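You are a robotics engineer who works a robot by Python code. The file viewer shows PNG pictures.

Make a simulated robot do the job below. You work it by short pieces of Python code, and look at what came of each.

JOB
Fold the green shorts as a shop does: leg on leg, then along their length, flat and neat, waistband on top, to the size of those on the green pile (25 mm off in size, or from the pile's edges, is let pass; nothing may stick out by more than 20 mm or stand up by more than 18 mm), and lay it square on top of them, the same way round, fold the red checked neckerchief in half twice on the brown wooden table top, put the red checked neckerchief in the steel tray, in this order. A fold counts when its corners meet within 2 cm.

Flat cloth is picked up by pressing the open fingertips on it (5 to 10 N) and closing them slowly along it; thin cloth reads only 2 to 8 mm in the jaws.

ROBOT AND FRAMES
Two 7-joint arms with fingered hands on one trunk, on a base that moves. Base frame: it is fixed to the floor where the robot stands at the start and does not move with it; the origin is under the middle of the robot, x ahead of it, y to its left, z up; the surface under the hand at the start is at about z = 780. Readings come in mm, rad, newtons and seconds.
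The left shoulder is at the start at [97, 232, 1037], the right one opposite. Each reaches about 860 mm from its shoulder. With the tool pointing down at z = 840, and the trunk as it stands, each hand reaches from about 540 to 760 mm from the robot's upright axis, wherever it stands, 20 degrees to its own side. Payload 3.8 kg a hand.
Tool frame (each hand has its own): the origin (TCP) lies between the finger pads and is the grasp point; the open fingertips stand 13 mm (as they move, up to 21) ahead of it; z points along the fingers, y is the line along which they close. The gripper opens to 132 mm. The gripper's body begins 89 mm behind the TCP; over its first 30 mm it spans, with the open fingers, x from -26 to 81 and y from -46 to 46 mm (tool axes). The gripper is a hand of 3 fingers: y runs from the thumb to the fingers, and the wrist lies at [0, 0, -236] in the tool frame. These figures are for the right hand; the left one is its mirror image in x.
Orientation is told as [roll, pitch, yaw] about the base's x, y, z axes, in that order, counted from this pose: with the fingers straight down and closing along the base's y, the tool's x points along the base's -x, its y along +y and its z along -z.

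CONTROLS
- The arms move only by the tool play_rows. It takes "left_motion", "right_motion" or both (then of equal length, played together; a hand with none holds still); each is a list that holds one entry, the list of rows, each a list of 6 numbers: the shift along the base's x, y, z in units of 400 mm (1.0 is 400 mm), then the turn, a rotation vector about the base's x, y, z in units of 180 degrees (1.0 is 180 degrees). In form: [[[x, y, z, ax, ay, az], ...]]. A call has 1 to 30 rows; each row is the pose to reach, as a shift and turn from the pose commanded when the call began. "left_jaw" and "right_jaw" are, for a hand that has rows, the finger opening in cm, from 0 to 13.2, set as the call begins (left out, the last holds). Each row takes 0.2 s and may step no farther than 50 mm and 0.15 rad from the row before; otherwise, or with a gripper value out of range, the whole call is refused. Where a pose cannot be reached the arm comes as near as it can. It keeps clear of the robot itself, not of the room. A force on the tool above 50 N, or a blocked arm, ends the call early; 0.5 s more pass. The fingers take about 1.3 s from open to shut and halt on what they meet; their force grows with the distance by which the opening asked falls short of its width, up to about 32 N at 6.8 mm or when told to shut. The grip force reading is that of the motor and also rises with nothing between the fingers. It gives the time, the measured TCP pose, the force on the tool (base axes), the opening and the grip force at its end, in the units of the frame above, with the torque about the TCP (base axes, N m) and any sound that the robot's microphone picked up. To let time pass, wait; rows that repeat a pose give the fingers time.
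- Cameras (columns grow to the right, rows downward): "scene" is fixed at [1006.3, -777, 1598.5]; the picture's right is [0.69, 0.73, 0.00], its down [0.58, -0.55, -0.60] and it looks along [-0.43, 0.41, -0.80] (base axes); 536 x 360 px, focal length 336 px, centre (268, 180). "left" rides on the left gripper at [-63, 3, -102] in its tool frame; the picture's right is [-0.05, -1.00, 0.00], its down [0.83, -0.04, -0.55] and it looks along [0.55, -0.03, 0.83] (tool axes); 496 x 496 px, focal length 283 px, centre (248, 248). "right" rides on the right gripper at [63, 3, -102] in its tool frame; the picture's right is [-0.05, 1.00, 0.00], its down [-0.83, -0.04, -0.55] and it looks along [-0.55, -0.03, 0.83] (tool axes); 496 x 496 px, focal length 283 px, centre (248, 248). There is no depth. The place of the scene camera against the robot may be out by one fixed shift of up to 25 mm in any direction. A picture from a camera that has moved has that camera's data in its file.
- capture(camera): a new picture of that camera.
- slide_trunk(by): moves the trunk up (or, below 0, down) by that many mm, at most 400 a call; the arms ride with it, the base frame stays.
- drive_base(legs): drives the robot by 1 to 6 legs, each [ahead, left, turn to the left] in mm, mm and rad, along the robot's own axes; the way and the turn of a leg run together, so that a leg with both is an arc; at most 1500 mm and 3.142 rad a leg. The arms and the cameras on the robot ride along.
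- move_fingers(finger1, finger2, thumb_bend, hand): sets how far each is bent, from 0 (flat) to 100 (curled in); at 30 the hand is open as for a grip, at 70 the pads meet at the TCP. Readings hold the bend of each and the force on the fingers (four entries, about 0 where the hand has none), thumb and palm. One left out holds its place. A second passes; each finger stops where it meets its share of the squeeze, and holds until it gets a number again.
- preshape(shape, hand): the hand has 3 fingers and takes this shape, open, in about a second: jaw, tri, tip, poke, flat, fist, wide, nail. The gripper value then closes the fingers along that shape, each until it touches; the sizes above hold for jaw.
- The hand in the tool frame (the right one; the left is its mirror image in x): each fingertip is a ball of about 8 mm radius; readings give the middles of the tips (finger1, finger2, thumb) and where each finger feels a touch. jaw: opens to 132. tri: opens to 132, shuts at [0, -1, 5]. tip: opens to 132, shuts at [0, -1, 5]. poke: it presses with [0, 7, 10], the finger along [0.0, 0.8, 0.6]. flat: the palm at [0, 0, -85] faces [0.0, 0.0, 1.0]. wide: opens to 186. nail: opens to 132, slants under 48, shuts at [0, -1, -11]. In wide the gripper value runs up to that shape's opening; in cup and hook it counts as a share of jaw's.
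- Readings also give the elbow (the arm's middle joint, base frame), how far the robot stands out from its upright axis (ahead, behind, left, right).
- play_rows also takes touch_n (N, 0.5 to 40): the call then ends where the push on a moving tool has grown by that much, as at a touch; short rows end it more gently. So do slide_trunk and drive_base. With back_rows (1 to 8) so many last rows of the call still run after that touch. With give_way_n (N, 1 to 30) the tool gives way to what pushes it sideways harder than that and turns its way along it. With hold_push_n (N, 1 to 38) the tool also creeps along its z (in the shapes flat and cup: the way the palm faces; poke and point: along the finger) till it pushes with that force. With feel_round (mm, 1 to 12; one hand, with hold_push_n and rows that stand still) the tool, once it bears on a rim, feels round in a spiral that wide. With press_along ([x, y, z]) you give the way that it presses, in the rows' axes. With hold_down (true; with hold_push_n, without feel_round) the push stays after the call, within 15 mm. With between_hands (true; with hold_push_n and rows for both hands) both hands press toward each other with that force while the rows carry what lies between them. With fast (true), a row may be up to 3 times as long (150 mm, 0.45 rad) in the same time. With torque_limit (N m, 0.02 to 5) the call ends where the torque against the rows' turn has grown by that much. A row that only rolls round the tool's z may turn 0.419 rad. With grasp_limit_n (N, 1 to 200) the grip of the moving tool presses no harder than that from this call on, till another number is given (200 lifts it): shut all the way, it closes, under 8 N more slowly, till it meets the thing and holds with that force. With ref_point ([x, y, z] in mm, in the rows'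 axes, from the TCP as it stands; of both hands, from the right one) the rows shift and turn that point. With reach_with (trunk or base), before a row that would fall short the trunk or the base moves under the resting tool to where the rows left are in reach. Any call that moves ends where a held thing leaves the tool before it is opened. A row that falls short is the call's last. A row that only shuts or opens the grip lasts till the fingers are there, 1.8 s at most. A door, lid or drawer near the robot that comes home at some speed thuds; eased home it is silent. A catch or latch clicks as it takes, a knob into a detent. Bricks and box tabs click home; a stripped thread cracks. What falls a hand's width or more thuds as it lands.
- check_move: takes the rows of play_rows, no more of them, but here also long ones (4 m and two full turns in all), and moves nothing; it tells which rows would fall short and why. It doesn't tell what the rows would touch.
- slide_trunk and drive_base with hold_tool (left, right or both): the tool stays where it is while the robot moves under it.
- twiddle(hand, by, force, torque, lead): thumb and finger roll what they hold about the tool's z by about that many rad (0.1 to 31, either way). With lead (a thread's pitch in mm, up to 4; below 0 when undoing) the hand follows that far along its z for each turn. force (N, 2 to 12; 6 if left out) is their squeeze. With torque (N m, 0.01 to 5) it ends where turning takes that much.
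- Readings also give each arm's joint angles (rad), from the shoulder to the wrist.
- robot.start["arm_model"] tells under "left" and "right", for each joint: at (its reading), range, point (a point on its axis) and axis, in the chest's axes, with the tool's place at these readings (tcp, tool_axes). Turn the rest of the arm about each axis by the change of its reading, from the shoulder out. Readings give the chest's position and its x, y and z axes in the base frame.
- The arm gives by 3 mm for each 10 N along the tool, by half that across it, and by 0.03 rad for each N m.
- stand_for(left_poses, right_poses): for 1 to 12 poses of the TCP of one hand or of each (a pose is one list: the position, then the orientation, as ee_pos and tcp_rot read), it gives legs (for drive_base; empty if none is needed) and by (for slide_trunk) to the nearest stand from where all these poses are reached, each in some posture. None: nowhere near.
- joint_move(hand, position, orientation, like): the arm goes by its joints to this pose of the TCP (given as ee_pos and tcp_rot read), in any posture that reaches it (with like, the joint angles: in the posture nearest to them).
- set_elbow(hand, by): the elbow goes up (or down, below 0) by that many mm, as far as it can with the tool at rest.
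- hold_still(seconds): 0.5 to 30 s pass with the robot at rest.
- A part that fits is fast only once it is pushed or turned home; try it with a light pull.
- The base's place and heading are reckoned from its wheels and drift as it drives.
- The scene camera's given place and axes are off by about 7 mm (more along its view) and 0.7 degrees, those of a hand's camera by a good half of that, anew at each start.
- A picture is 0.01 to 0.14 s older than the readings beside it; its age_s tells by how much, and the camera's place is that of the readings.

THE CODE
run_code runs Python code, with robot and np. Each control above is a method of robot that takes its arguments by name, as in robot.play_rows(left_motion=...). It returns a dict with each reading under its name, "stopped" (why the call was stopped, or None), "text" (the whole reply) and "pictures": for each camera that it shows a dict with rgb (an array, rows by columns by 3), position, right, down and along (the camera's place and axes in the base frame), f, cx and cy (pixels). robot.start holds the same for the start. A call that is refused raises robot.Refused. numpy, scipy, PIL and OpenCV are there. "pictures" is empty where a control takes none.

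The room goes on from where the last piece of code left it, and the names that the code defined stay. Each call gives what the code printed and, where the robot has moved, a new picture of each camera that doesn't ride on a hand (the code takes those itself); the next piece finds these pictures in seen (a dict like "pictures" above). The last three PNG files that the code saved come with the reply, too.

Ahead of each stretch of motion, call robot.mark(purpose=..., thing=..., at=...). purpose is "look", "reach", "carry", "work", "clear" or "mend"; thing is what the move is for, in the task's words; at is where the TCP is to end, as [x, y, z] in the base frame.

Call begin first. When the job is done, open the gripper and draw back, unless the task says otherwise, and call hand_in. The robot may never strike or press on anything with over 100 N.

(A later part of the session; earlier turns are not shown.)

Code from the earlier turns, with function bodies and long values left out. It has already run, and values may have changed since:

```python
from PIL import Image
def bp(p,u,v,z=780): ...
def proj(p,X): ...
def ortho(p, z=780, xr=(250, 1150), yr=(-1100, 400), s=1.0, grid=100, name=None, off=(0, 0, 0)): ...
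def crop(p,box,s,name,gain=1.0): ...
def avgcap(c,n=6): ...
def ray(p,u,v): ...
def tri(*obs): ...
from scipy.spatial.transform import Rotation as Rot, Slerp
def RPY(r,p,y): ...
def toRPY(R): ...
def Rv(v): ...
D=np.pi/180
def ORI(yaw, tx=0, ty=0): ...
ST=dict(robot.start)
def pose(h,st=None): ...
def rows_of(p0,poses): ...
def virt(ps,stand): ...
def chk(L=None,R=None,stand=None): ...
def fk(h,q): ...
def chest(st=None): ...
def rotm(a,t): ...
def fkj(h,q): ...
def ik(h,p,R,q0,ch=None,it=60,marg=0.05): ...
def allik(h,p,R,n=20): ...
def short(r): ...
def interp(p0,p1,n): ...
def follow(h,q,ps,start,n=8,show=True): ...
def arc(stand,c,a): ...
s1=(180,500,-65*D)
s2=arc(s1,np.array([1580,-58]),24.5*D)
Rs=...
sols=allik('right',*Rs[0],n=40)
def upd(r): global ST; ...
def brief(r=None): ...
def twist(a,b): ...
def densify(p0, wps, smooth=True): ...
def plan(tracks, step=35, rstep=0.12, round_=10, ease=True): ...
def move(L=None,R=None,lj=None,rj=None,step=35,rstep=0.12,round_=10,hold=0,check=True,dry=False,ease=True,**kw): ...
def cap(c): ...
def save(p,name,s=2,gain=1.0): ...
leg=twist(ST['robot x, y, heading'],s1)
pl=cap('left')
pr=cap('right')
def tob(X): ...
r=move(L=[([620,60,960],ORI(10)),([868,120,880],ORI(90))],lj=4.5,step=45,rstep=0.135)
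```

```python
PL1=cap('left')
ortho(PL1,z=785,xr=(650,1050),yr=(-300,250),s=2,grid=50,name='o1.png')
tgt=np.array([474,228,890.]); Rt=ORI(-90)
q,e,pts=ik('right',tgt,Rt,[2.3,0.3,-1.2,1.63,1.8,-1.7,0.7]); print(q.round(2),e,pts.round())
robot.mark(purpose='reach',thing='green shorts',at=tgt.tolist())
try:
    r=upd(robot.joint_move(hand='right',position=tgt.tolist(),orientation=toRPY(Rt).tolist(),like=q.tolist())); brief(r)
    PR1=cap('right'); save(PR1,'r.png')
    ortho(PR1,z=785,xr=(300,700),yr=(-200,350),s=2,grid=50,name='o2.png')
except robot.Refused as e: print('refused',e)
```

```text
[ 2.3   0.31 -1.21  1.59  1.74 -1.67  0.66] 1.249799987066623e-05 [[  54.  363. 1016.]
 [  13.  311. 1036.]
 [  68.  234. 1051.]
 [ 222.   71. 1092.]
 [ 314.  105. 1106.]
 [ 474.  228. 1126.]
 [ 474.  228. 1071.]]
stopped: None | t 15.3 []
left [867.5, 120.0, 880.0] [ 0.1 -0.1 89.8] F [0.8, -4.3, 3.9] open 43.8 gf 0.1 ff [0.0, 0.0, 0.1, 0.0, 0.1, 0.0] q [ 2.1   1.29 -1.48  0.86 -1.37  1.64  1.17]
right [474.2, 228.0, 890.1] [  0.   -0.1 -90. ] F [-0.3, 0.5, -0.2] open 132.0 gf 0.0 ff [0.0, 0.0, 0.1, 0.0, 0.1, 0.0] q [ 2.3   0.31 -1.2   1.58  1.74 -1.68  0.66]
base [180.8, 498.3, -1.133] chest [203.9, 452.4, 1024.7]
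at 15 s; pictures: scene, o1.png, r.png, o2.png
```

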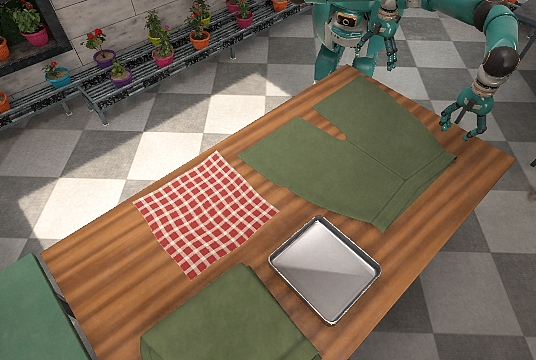

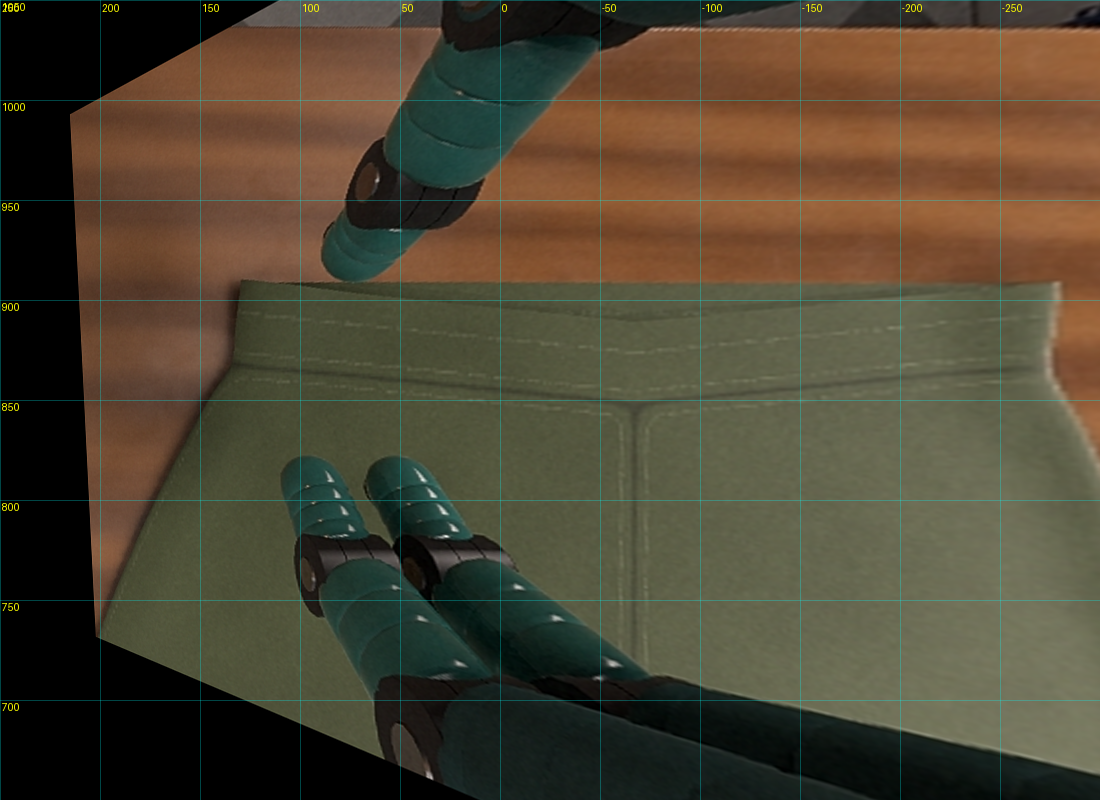

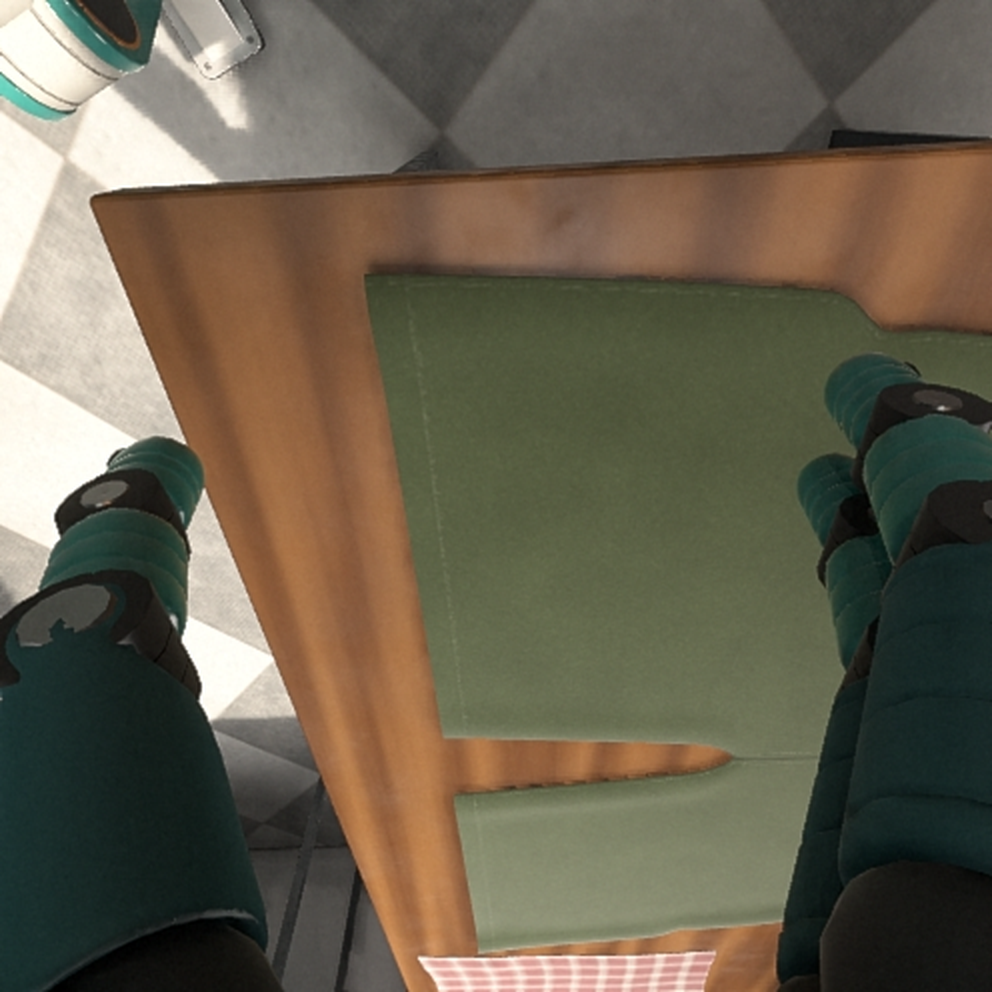

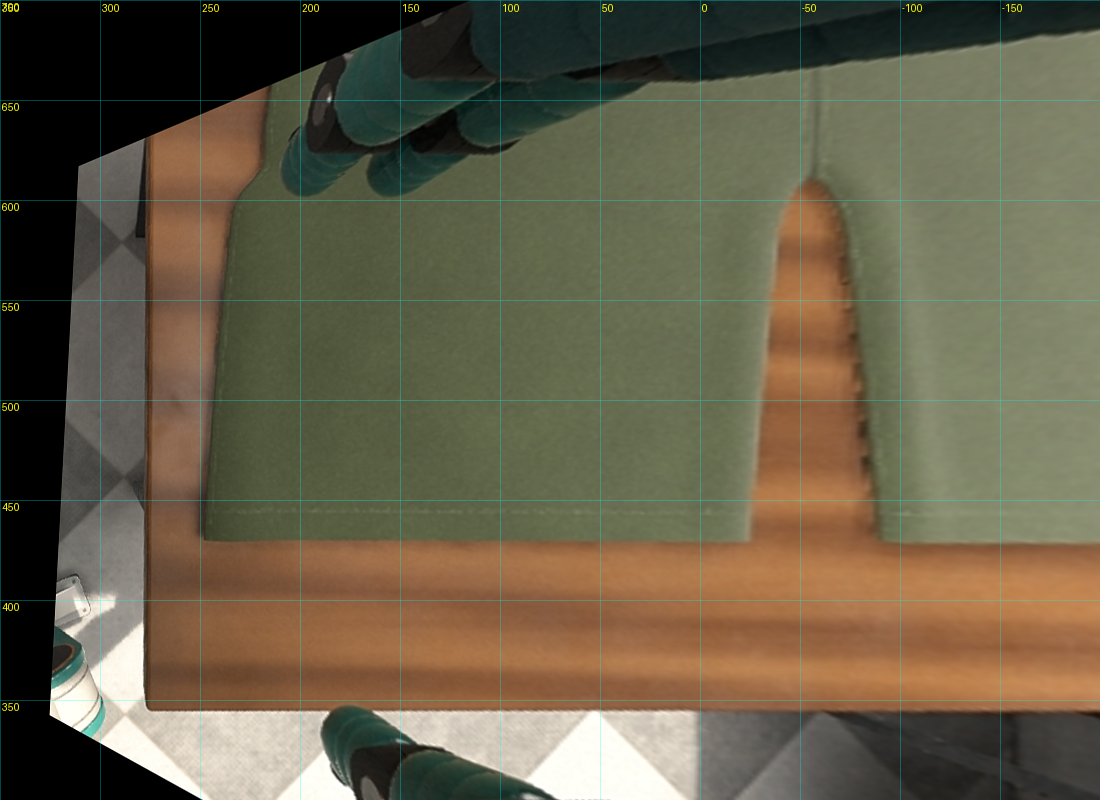

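```python
robot.mark(purpose='reach',thing='green shorts',at=[470,227,797])
r=move(L=[([870,113,808],ORI(90))],R=[([470,227,808],ORI(-90))],rj=4.5,step=22)
def still(hs,n=3,**kw):
    a={h+'_motion':[[[0]*6]*n] for h in hs}
    r=upd(robot.play_rows(**a,**kw)); brief(r); return r
r=still(['left','right'],4,hold_push_n=8)
print(r['text'])
save(cap('left'),'l.png');save(cap('right'),'r.png')
```

```text
stopped: None | t 17.0 []
left [870.2, 113.1, 807.9] [ 0.1 -0.2 90.2] F [0.8, -4.4, 4.0] open 43.8 gf 0.0 ff [0.1, 0.1, 0.0, 0.0, 0.1, 0.0] q [ 1.96  1.25 -1.48  0.86 -1.36  1.5   1.18]
right [469.7, 227.6, 808.0] [  0.1  -0.1 -90. ] F [-0.3, 0.4, 0.0] open 48.4 gf 1.2 ff [0.0, 0.1, 0.1, 0.0, 0.0, 0.0] q [ 2.17  0.3  -1.32  1.65  1.61 -1.57  0.68]
base [180.8, 498.3, -1.133] chest [203.7, 452.8, 1025.6]
stopped: None | t 18.2 []
left [870.4, 113.4, 803.4] [ 0.1 -0.2 90.2] F [0.8, -4.4, 4.0] open 43.8 gf 0.1 ff [0.0, 0.1, 0.1, 0.1, 0.0, 0.1] q [ 1.96  1.25 -1.48  0.86 -1.36  1.49  1.18]
right [469.7, 227.6, 795.0] [  0.   -0.1 -90. ] F [-0.3, 0.4, -0.2] open 44.9 gf 0.1 ff [0.1, 0.0, 0.1, 0.1, 0.0, 0.1] q [ 2.15  0.29 -1.33  1.65  1.58 -1.55  0.68]
base [180.8, 498.3, -1.133] chest [203.7, 452.8, 1025.6]
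t: 18.2
left_ee_pos: [870.4, 113.4, 803.4]
left_tcp_rot: [0.002, -0.004, 1.574]
left_wrist_force: [0.8, -4.4, 4.0]
left_mean force: [0.75, -4.31, 4.03]
left_moment: [0.72, 0.06, -0.01]
left_opening: 43.8
left_finger_force: 0.1
left_shape: jaw
left_bend: [56.0, 56.0, 56.0]
left_finger forces: [0.0, 0.1, 0.1, 0.1, 0.0, 0.1]
left_fingertips: [[-12.4, 30.0, 6.0], [11.7, 30.8, 5.8], [0.0, -31.9, 4.7]]
left_joint angles: [1.955, 1.248, -1.48, 0.86, -1.358, 1.494, 1.182]
left_elbow: [729.8, 375.9, 1057.0]
right_ee_pos: [469.7, 227.6, 795.0]
right_tcp_rot: [0.0, -0.002, -1.571]
right_wrist_force: [-0.3, 0.4, -0.2]
right_mean force: [-0.1, 0.27, -0.13]
right_moment: [-0.08, -0.06, 0.01]
right_opening: 44.9
right_finger_force: 0.1
right_shape: jaw
right_bend: [57.0, 57.0, 56.0]
right_finger forces: [0.1, 0.0, 0.1, 0.1, 0.0, 0.1]
right_fingertips: [[11.4, 29.9, 5.7], [-12.1, 29.8, 5.3], [0.7, -30.9, 4.0]]
right_joint angles: [2.15, 0.293, -1.333, 1.648, 1.585, -1.55, 0.682]
right_elbow: [219.9, 62.9, 1037.1]
left joints allow a turn about the tool's z of: [4.189, -1.745]
right joints allow a turn about the tool's z of: [2.269, -3.665]
trunk travel left (down, up): [-325.0, 157.0]
robot x, y, heading: [180.8, 498.3, -1.133]
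stands out: [680.0, 280.0, 520.0, 310.0]
chest position: [203.7, 452.8, 1025.6]
chest axes: [[0.3632, -0.7773, -0.5136], [0.906, 0.4233, 0.0], [0.2174, -0.4654, 0.858]]
at 18 s; pictures: scene, l.png, r.png
```

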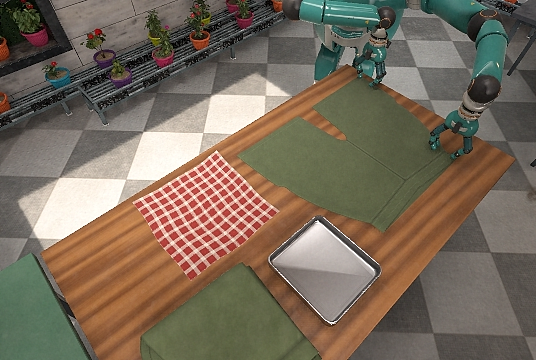

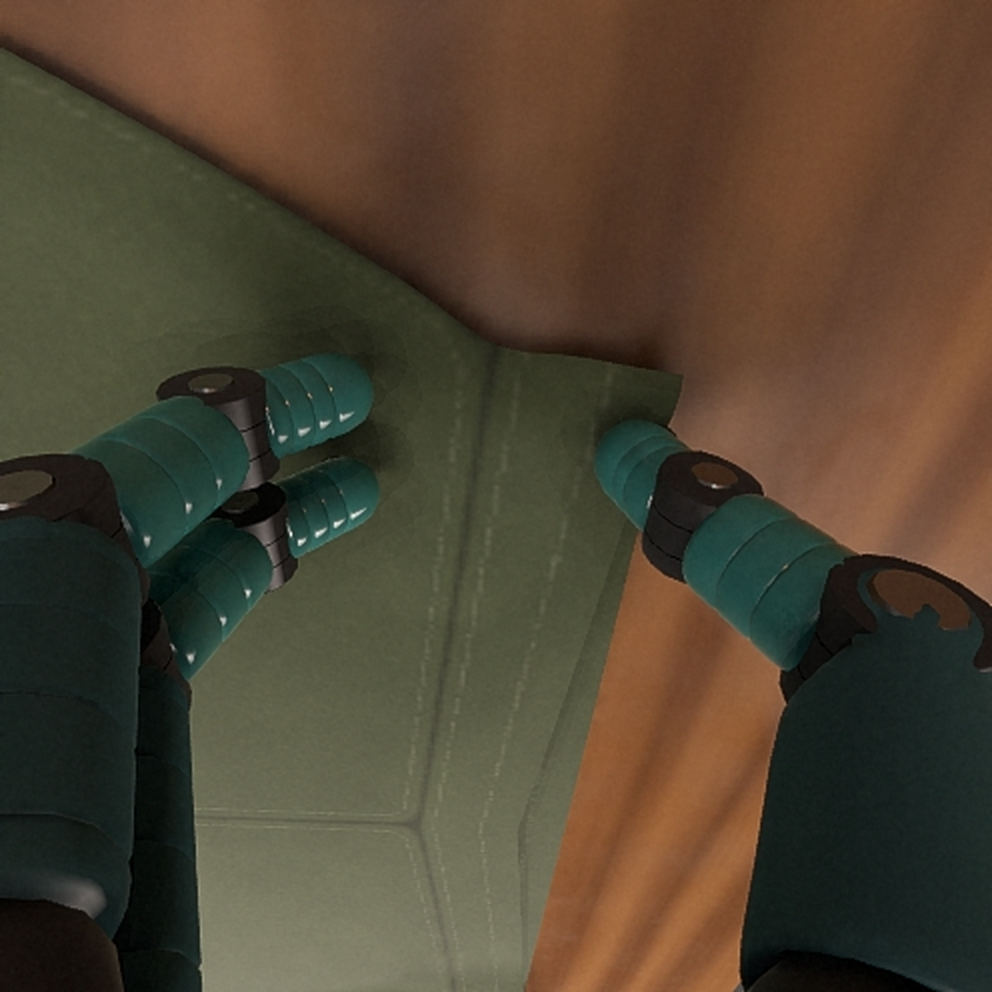

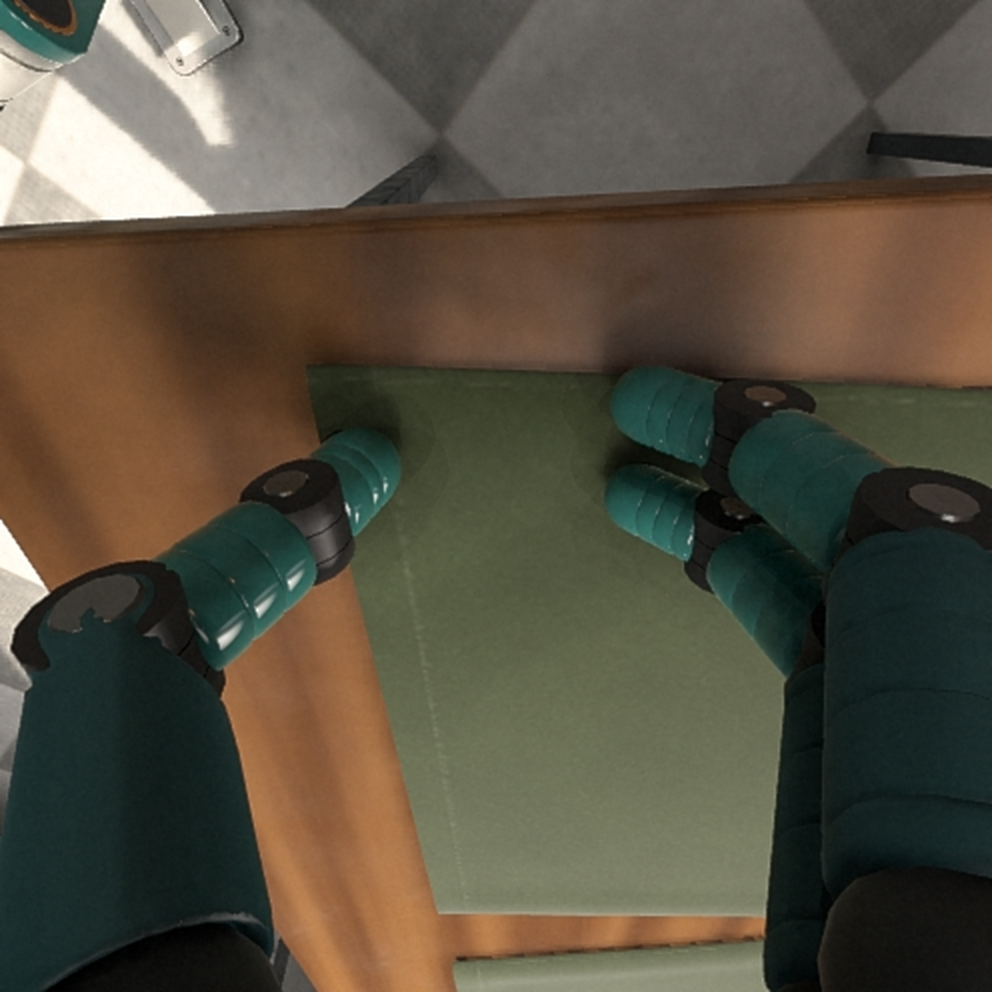

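```python
def zr(dzs,dx=0,dy=0): return [[[dx/400,dy/400,d/400,0,0,0] for d in dzs]]
r=upd(robot.play_rows(left_motion=zr([-4,-7,-8,-8,-8,-8]),right_motion=zr([0]*6),hold_push_n=10)); brief(r)
print(ST['left_fingertips'],ST['right_fingertips'])
save(cap('left'),'l.png');save(cap('right'),'r.png')
```

```text
stopped: None | t 19.9 []
left [869.7, 113.4, 795.2] [-0.2  0.1 90.3] F [1.6, -4.5, 8.9] open 45.8 gf 0.1 ff [0.0, 0.1, 0.0, 0.0, 0.1, 0.0] q [ 1.94  1.25 -1.48  0.87 -1.36  1.47  1.19]
right [470.0, 227.5, 792.5] [  0.1  -0.2 -90. ] F [-1.5, 1.0, 10.7] open 44.7 gf 0.0 ff [0.0, 0.1, 0.0, 0.0, 0.0, 0.0] q [ 2.14  0.29 -1.34  1.64  1.58 -1.55  0.68]
base [180.8, 498.3, -1.133] chest [202.9, 453.4, 1025.5]
[[-12.6, 30.3, 5.4], [11.9, 30.3, 4.6], [0.0, -31.9, 4.7]] [[12.1, 31.1, 4.8], [-12.1, 29.8, 5.3], [0.0, -31.9, 4.2]]
at 20 s; pictures: scene, l.png, r.png
```

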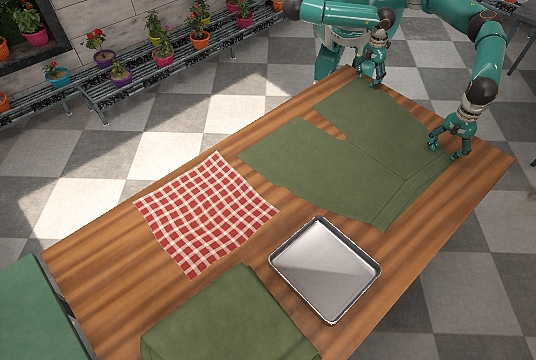

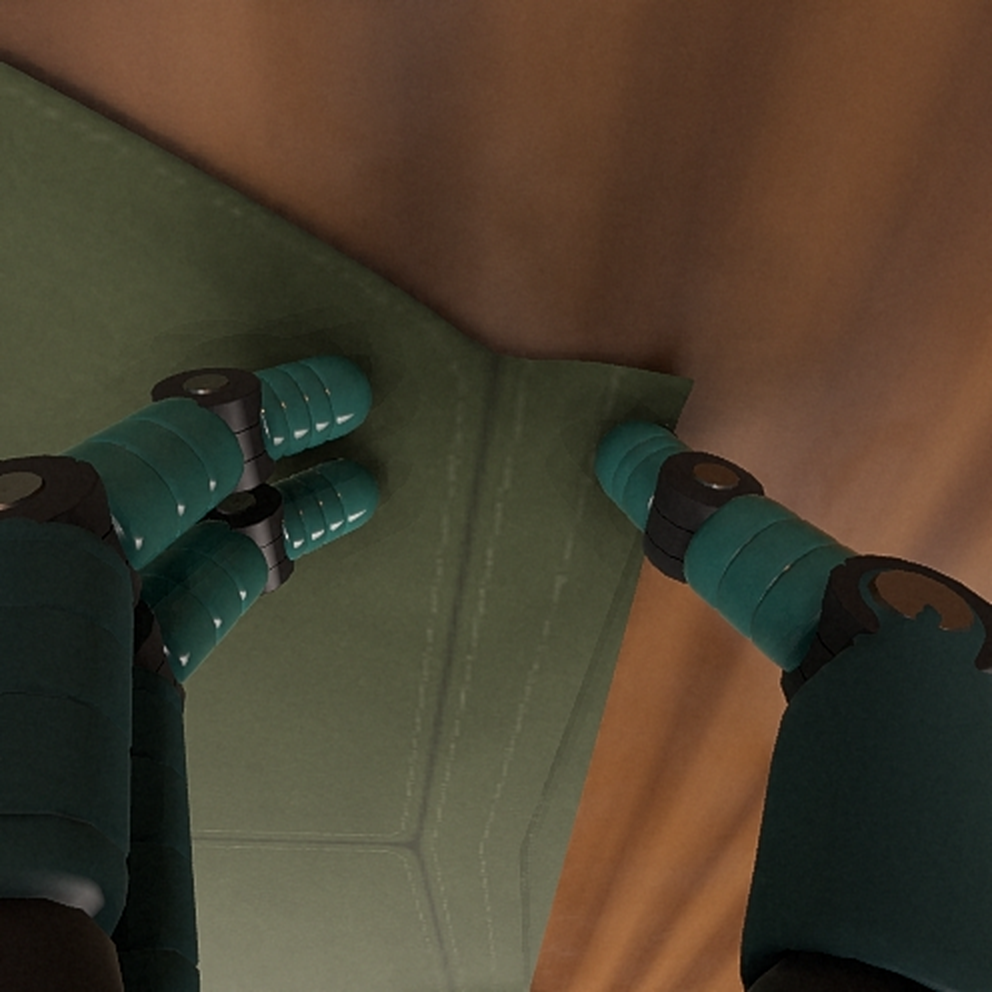

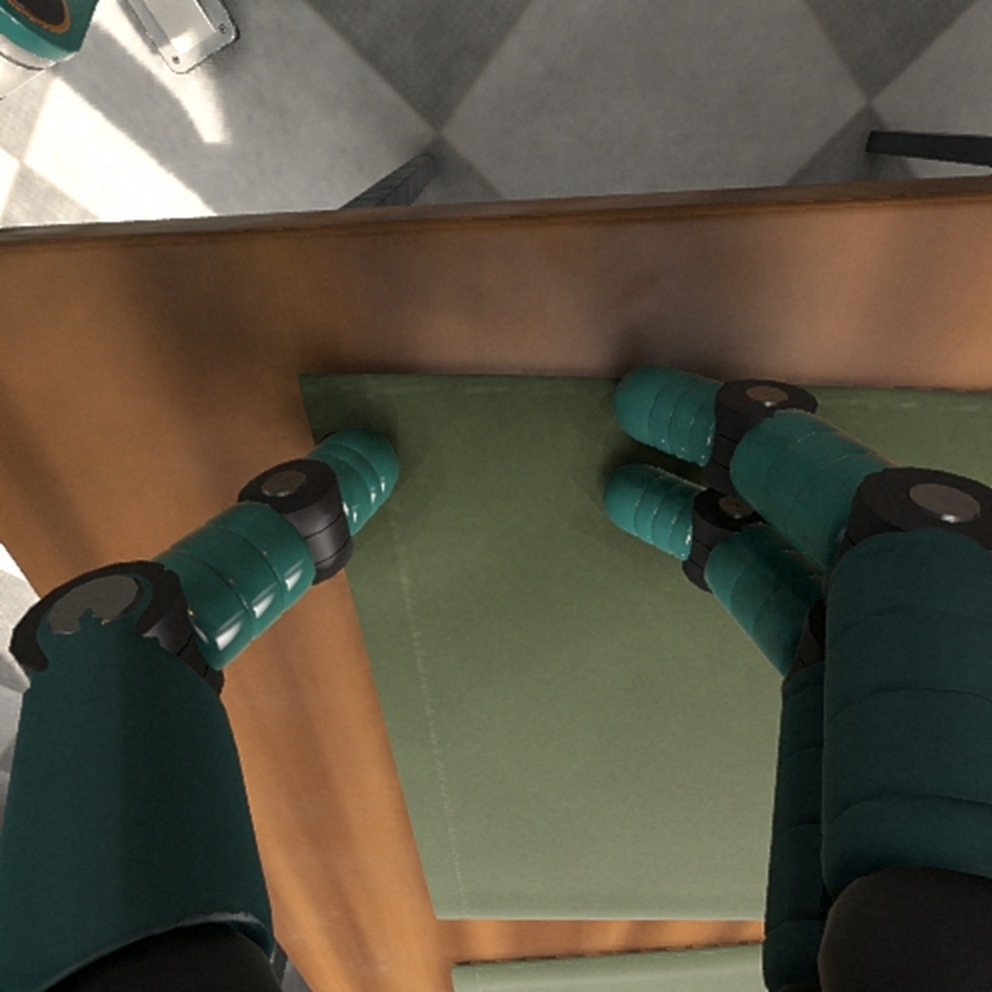

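```python
robot.mark(purpose='work',thing='green shorts',at=[488,227,793])
def xr_(dx,dy=0,n=2): return [[[dx*(i+1)/n/400,dy*(i+1)/n/400,0,0,0,0] for i in range(n)]]
ims=[]
for j in [3.0,1.6]:
    r=upd(robot.play_rows(left_motion=xr_(-6),right_motion=xr_(6),left_jaw=j,right_jaw=j,hold_push_n=10)); brief(r)
    ims.append(np.hstack([cap('left')['rgb'],cap('right')['rgb']]))
r=upd(robot.play_rows(left_motion=xr_(-5,n=4),right_motion=xr_(5,n=4),left_jaw=0,right_jaw=0,hold_push_n=10)); brief(r)
Image.fromarray(np.vstack(ims)).save('m.png')
save(cap('left'),'l.png');save(cap('right'),'r.png')
print(r['text'])
```

```text
stopped: None | t 20.9 []
left [863.8, 113.3, 792.8] [ 0.   0.  90.2] F [-2.4, -4.5, 5.5] open 25.7 gf 22.7 ff [0.0, 0.1, 0.0, 0.1, 0.1, 0.0] q [ 1.94  1.26 -1.48  0.91 -1.36  1.47  1.21]
right [476.4, 226.5, 789.7] [  0.1  -0.2 -90. ] F [2.6, -0.7, 1.2] open 25.3 gf 23.6 ff [0.0, 0.0, 0.1, 0.1, 0.1, 0.0] q [ 2.14  0.27 -1.34  1.61  1.57 -1.55  0.67]
base [180.8, 498.3, -1.133] chest [203.7, 452.7, 1025.4]
stopped: None | t 22.0 []
left [858.1, 113.4, 793.2] [-0.1  0.1 90.3] F [1.0, -4.2, 10.5] open 11.0 gf 2.1 ff [0.0, 0.0, 0.1, 0.0, 0.0, 0.0] q [ 1.93  1.27 -1.48  0.95 -1.36  1.46  1.24]
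right [482.1, 227.3, 790.2] [  0.2  -0.1 -90. ] F [-0.4, 0.1, 11.2] open 12.1 gf 1.9 ff [0.0, 0.0, 0.0, 0.0, 0.1, 0.1] q [ 2.14  0.26 -1.34  1.59  1.57 -1.54  0.65]
base [180.8, 498.3, -1.133] chest [202.7, 453.4, 1025.6]
stopped: None | t 23.2 []
left [853.8, 113.4, 792.4] [-0.2  0.1 90.3] F [2.4, -4.4, 9.1] open 7.5 gf 31.5 ff [0.1, 0.2, 0.0, 0.0, 0.1, 0.0] q [ 1.93  1.28 -1.48  0.98 -1.37  1.46  1.26]
right [486.2, 227.4, 789.6] [  0.1   0.  -90. ] F [-1.9, 0.4, 9.0] open 10.1 gf 32.4 ff [0.1, 0.0, 0.0, 0.0, 0.0, 0.0] q [ 2.15  0.25 -1.34  1.57  1.57 -1.55  0.64]
base [180.8, 498.3, -1.133] chest [202.8, 453.2, 1025.6]
t: 23.2
left_ee_pos: [853.8, 113.4, 792.4]
left_tcp_rot: [-0.003, 0.002, 1.576]
left_wrist_force: [2.4, -4.4, 9.1]
left_moment: [0.69, 0.03, -0.01]
left_opening: 7.5
left_finger_force: 31.5
left_shape: jaw
left_bend: [72.0, 71.0, 69.0]
left_finger forces: [0.1, 0.2, 0.0, 0.0, 0.1, 0.0]
left_fingertips: [[-12.2, 4.4, 2.6], [11.7, 6.9, 2.6], [-0.3, -4.9, -0.8]]
left_joint angles: [1.934, 1.279, -1.477, 0.976, -1.367, 1.456, 1.262]
left_elbow: [733.9, 385.9, 1056.0]
right_ee_pos: [486.2, 227.4, 789.6]
right_tcp_rot: [0.002, 0.0, -1.571]
right_wrist_force: [-1.9, 0.4, 9.0]
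right_moment: [-0.15, -0.04, 0.01]
right_opening: 10.1
right_finger_force: 32.4
right_shape: jaw
right_bend: [71.0, 71.0, 68.0]
right_finger forces: [0.1, 0.0, 0.0, 0.0, 0.0, 0.0]
right_fingertips: [[12.8, 7.2, 2.1], [-12.0, 7.9, 1.8], [-0.8, -5.9, -0.2]]
right_joint angles: [2.147, 0.246, -1.337, 1.566, 1.573, -1.546, 0.644]
right_elbow: [230.8, 72.0, 1032.0]
left joints allow a turn about the tool's z of: [4.189, -1.745]
right joints allow a turn about the tool's z of: [2.269, -3.491]
trunk travel left (down, up): [-325.0, 157.0]
robot x, y, heading: [180.8, 498.3, -1.133]
stands out: [680.0, 280.0, 520.0, 310.0]
chest position: [202.8, 453.2, 1025.6]
chest axes: [[0.3635, -0.7776, -0.513], [0.906, 0.4233, 0.0004], [0.2168, -0.4649, 0.8584]]
at 23 s; pictures: scene, m.png, l.png, r.png
```

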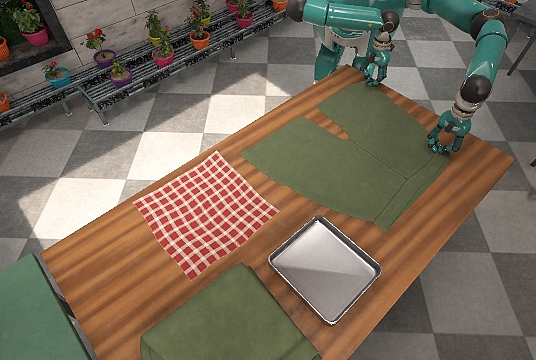

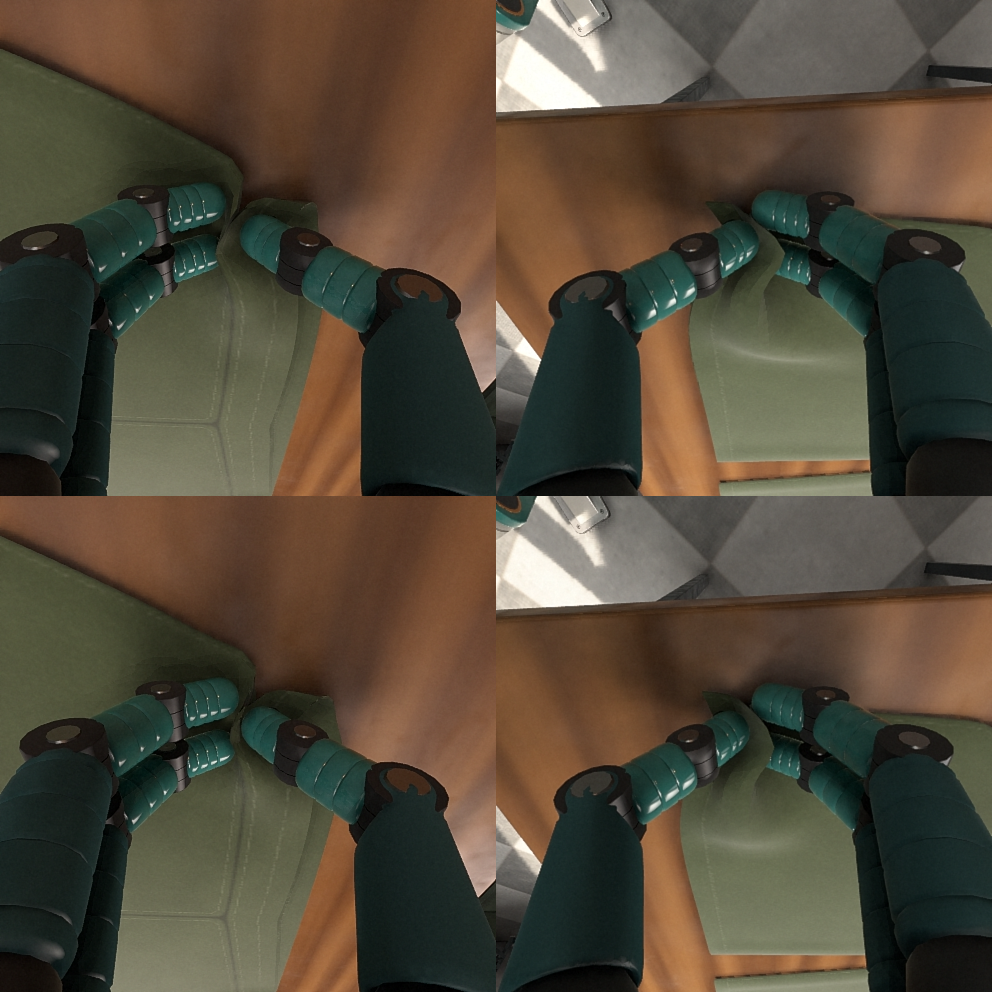

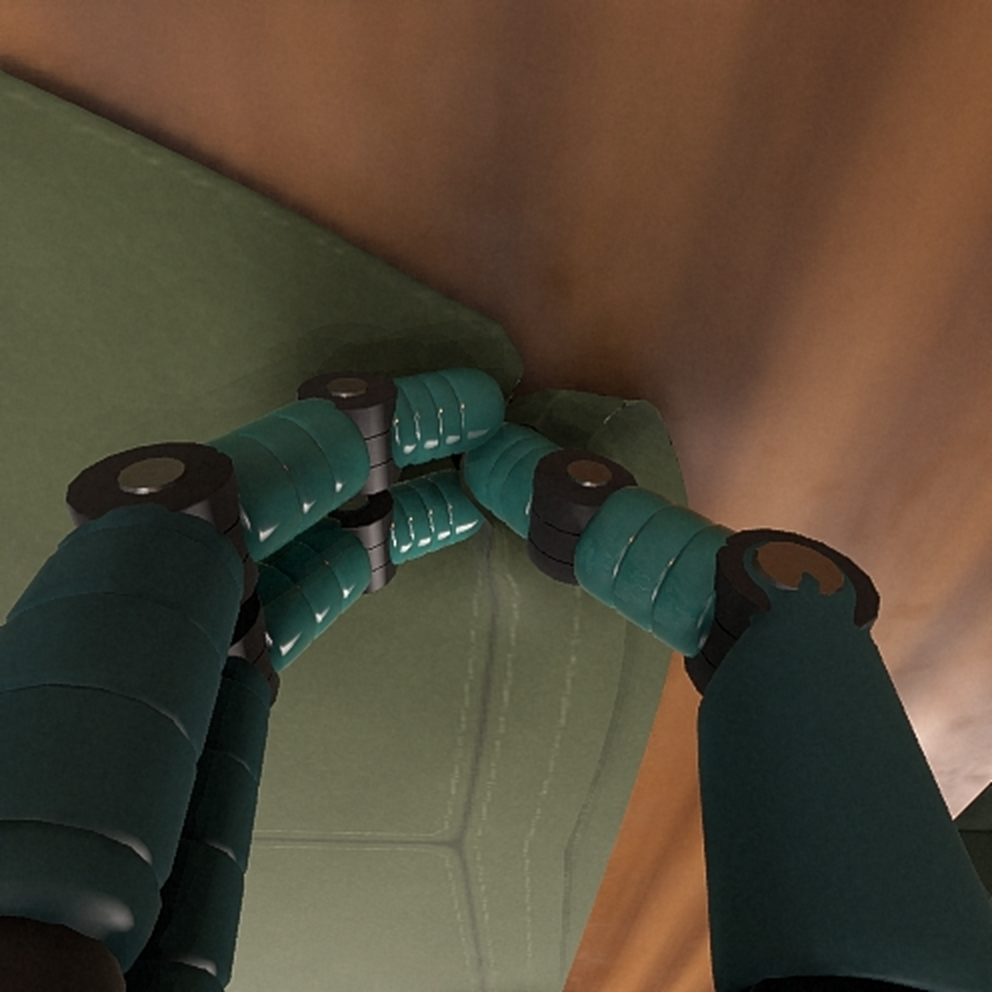

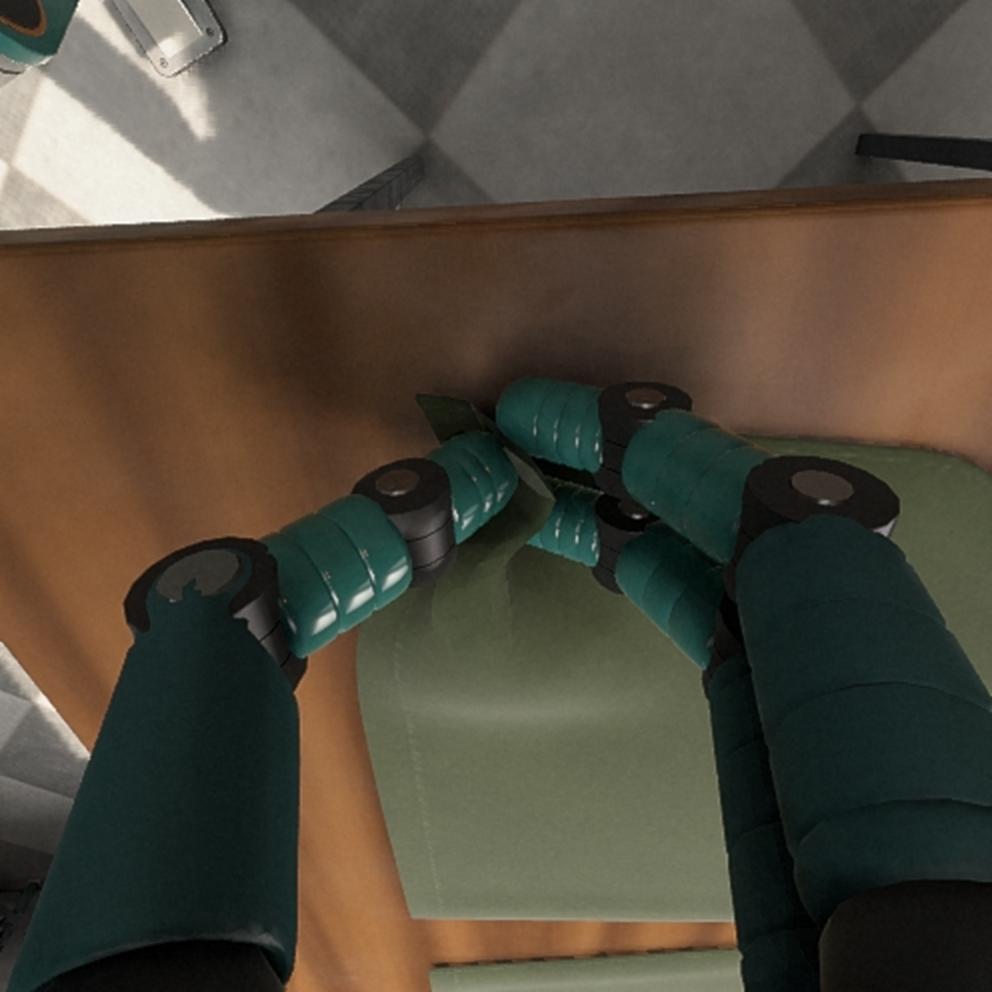

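```python
robot.mark(purpose='work',thing='green shorts',at=[486,160,955])
r=move(L=[([854,106,825],ORI(90)),([854,78,878],ORI(88,12,-10))],R=[([486,216,840],ORI(-90)),([486,160,955],ORI(-98,18,0))],step=22)
S1=cap('scene'); crop(S1,(200,0,500,240),4,'c1.png',1.3)
save(cap('left'),'l.png');save(cap('right'),'r.png')
```

```text
stopped: None | t 25.6 []
left [853.9, 78.4, 874.5] [ -9.8 -12.5  88.9] F [-0.1, -4.4, 3.5] open 3.1 gf 31.7 ff [0.0, 0.0, 0.0, 0.1, 0.1, 0.0] q [ 2.15  0.95 -1.59  0.52 -1.55  1.74  1.1 ]
right [486.9, 159.2, 950.4] [ -2.7  17.6 -98.4] F [0.0, -0.1, -1.0] open 9.7 gf 32.3 ff [0.1, 0.1, 0.0, 0.0, 0.1, 0.1] q [ 2.26  0.38 -1.07  1.21  1.94 -1.78  0.43]
base [180.8, 498.3, -1.133] chest [204.0, 452.6, 1025.4]
at 26 s; pictures: scene, c1.png, l.png, r.png
```

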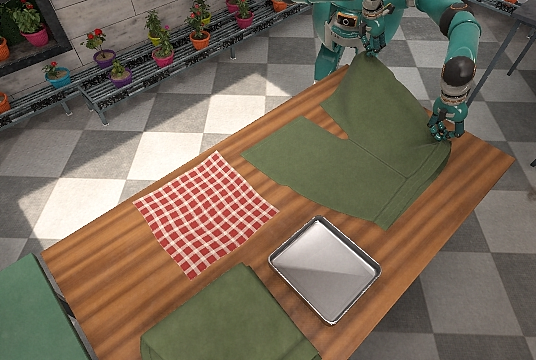

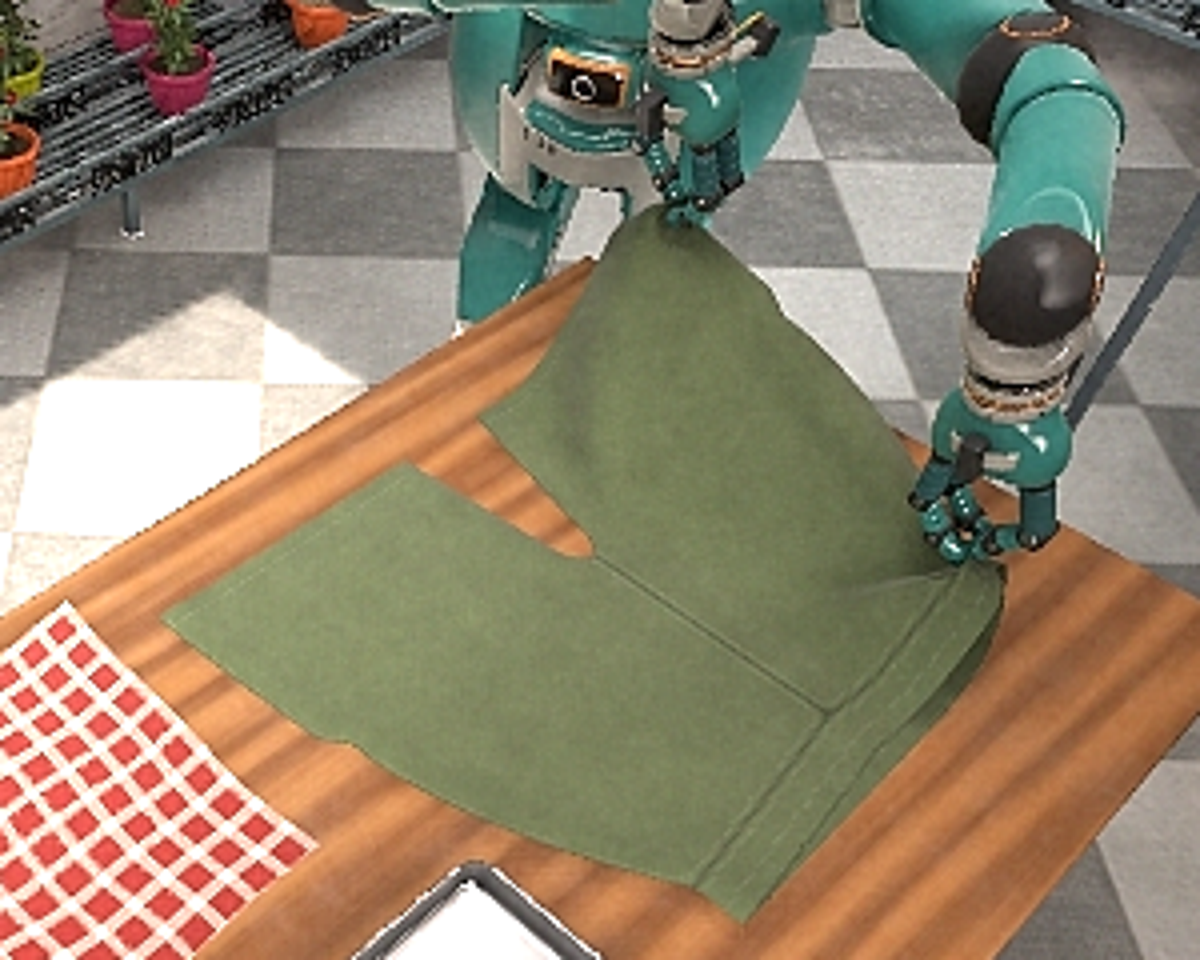

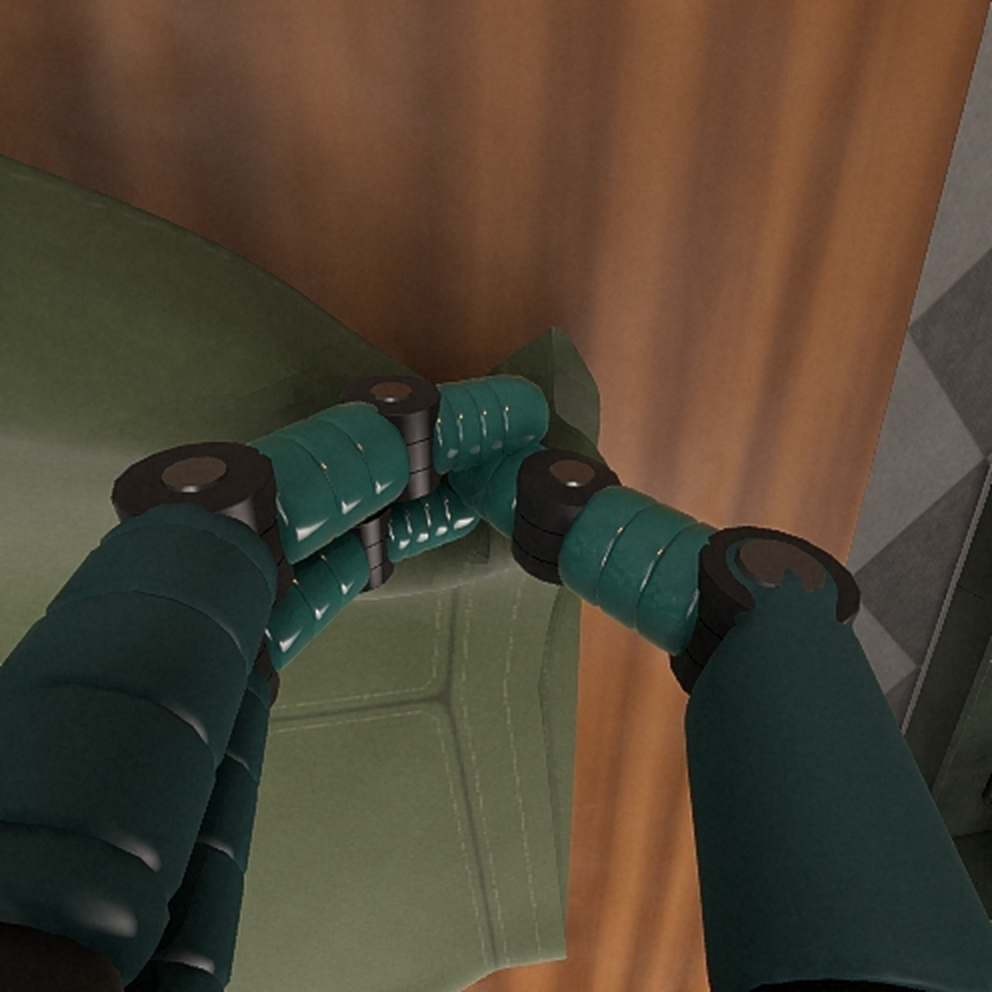

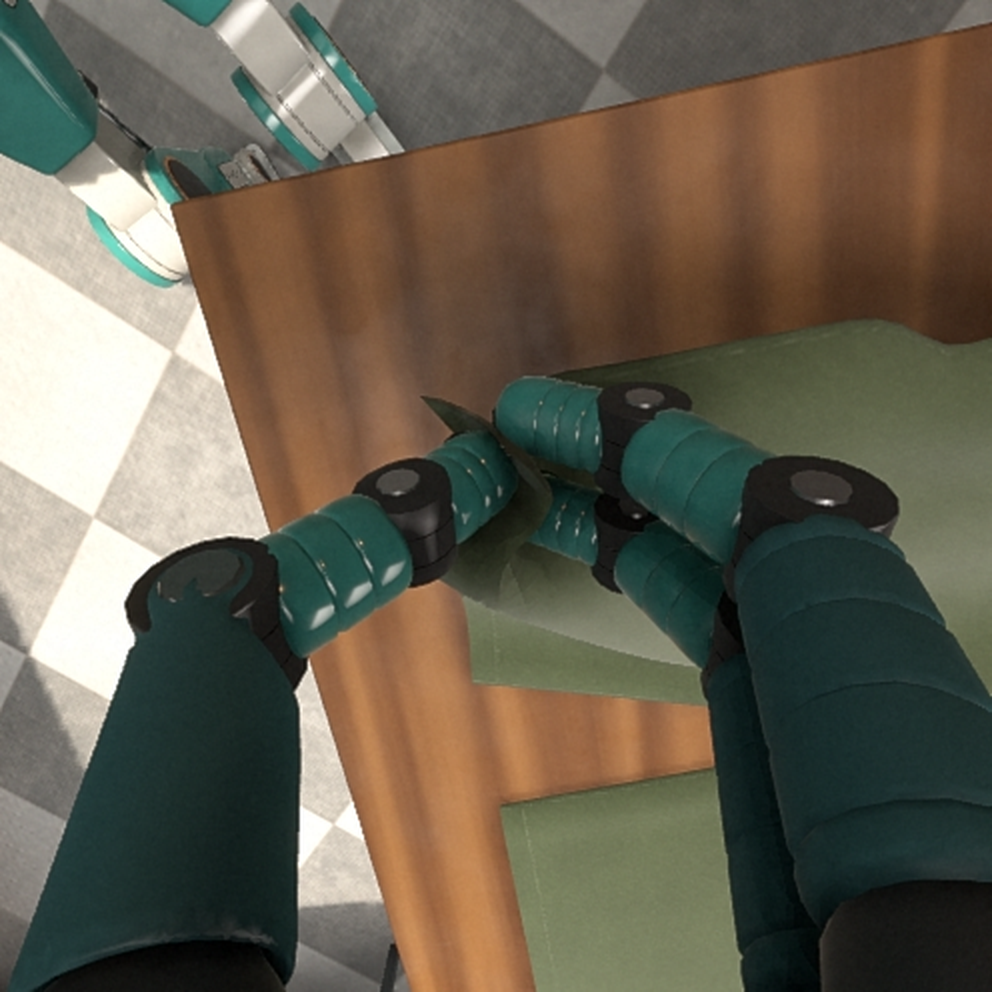

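```python
b=ST['robot x, y, heading']; C=np.array([1465,-56.])
sm=arc(b,C,0.27); print(sm)
robot.mark(purpose='work',thing='green shorts',at=[465,-110,950])
r=upd(robot.drive_base(legs=[twist(b,sm)])); brief(r)
S1=cap('scene'); crop(S1,(200,0,500,240),4,'c1.png',1.3)
save(cap('left'),'l.png');save(cap('right'),'r.png')
```

```text
(np.float64(79.47617953030453), np.float64(135.68169685981616), -0.863)
stopped: stopped in leg 1: the robot was blocked (the scanner: something stands in the base's way); the commanded pose is now the measured one | t 31.4 []
left [846.0, 40.3, 874.7] [ -9.8 -12.4  93.1] F [0.4, -4.2, 3.7] open 2.6 gf 32.1 ff [0.0, 0.0, 0.0, 0.0, 0.0, 0.0] q [ 2.15  0.96 -1.59  0.53 -1.55  1.74  1.1 ]
right [474.2, 93.8, 950.5] [ -2.7  17.7 -94.1] F [-0.1, 0.0, -0.9] open 9.7 gf 31.4 ff [0.0, 0.0, 0.0, 0.1, 0.0, 0.0] q [ 2.26  0.38 -1.07  1.21  1.93 -1.78  0.43]
base [143.9, 407.5, -1.059] chest [170.0, 365.1, 1025.6]
at 31 s; pictures: scene, c1.png, l.png, r.png
```

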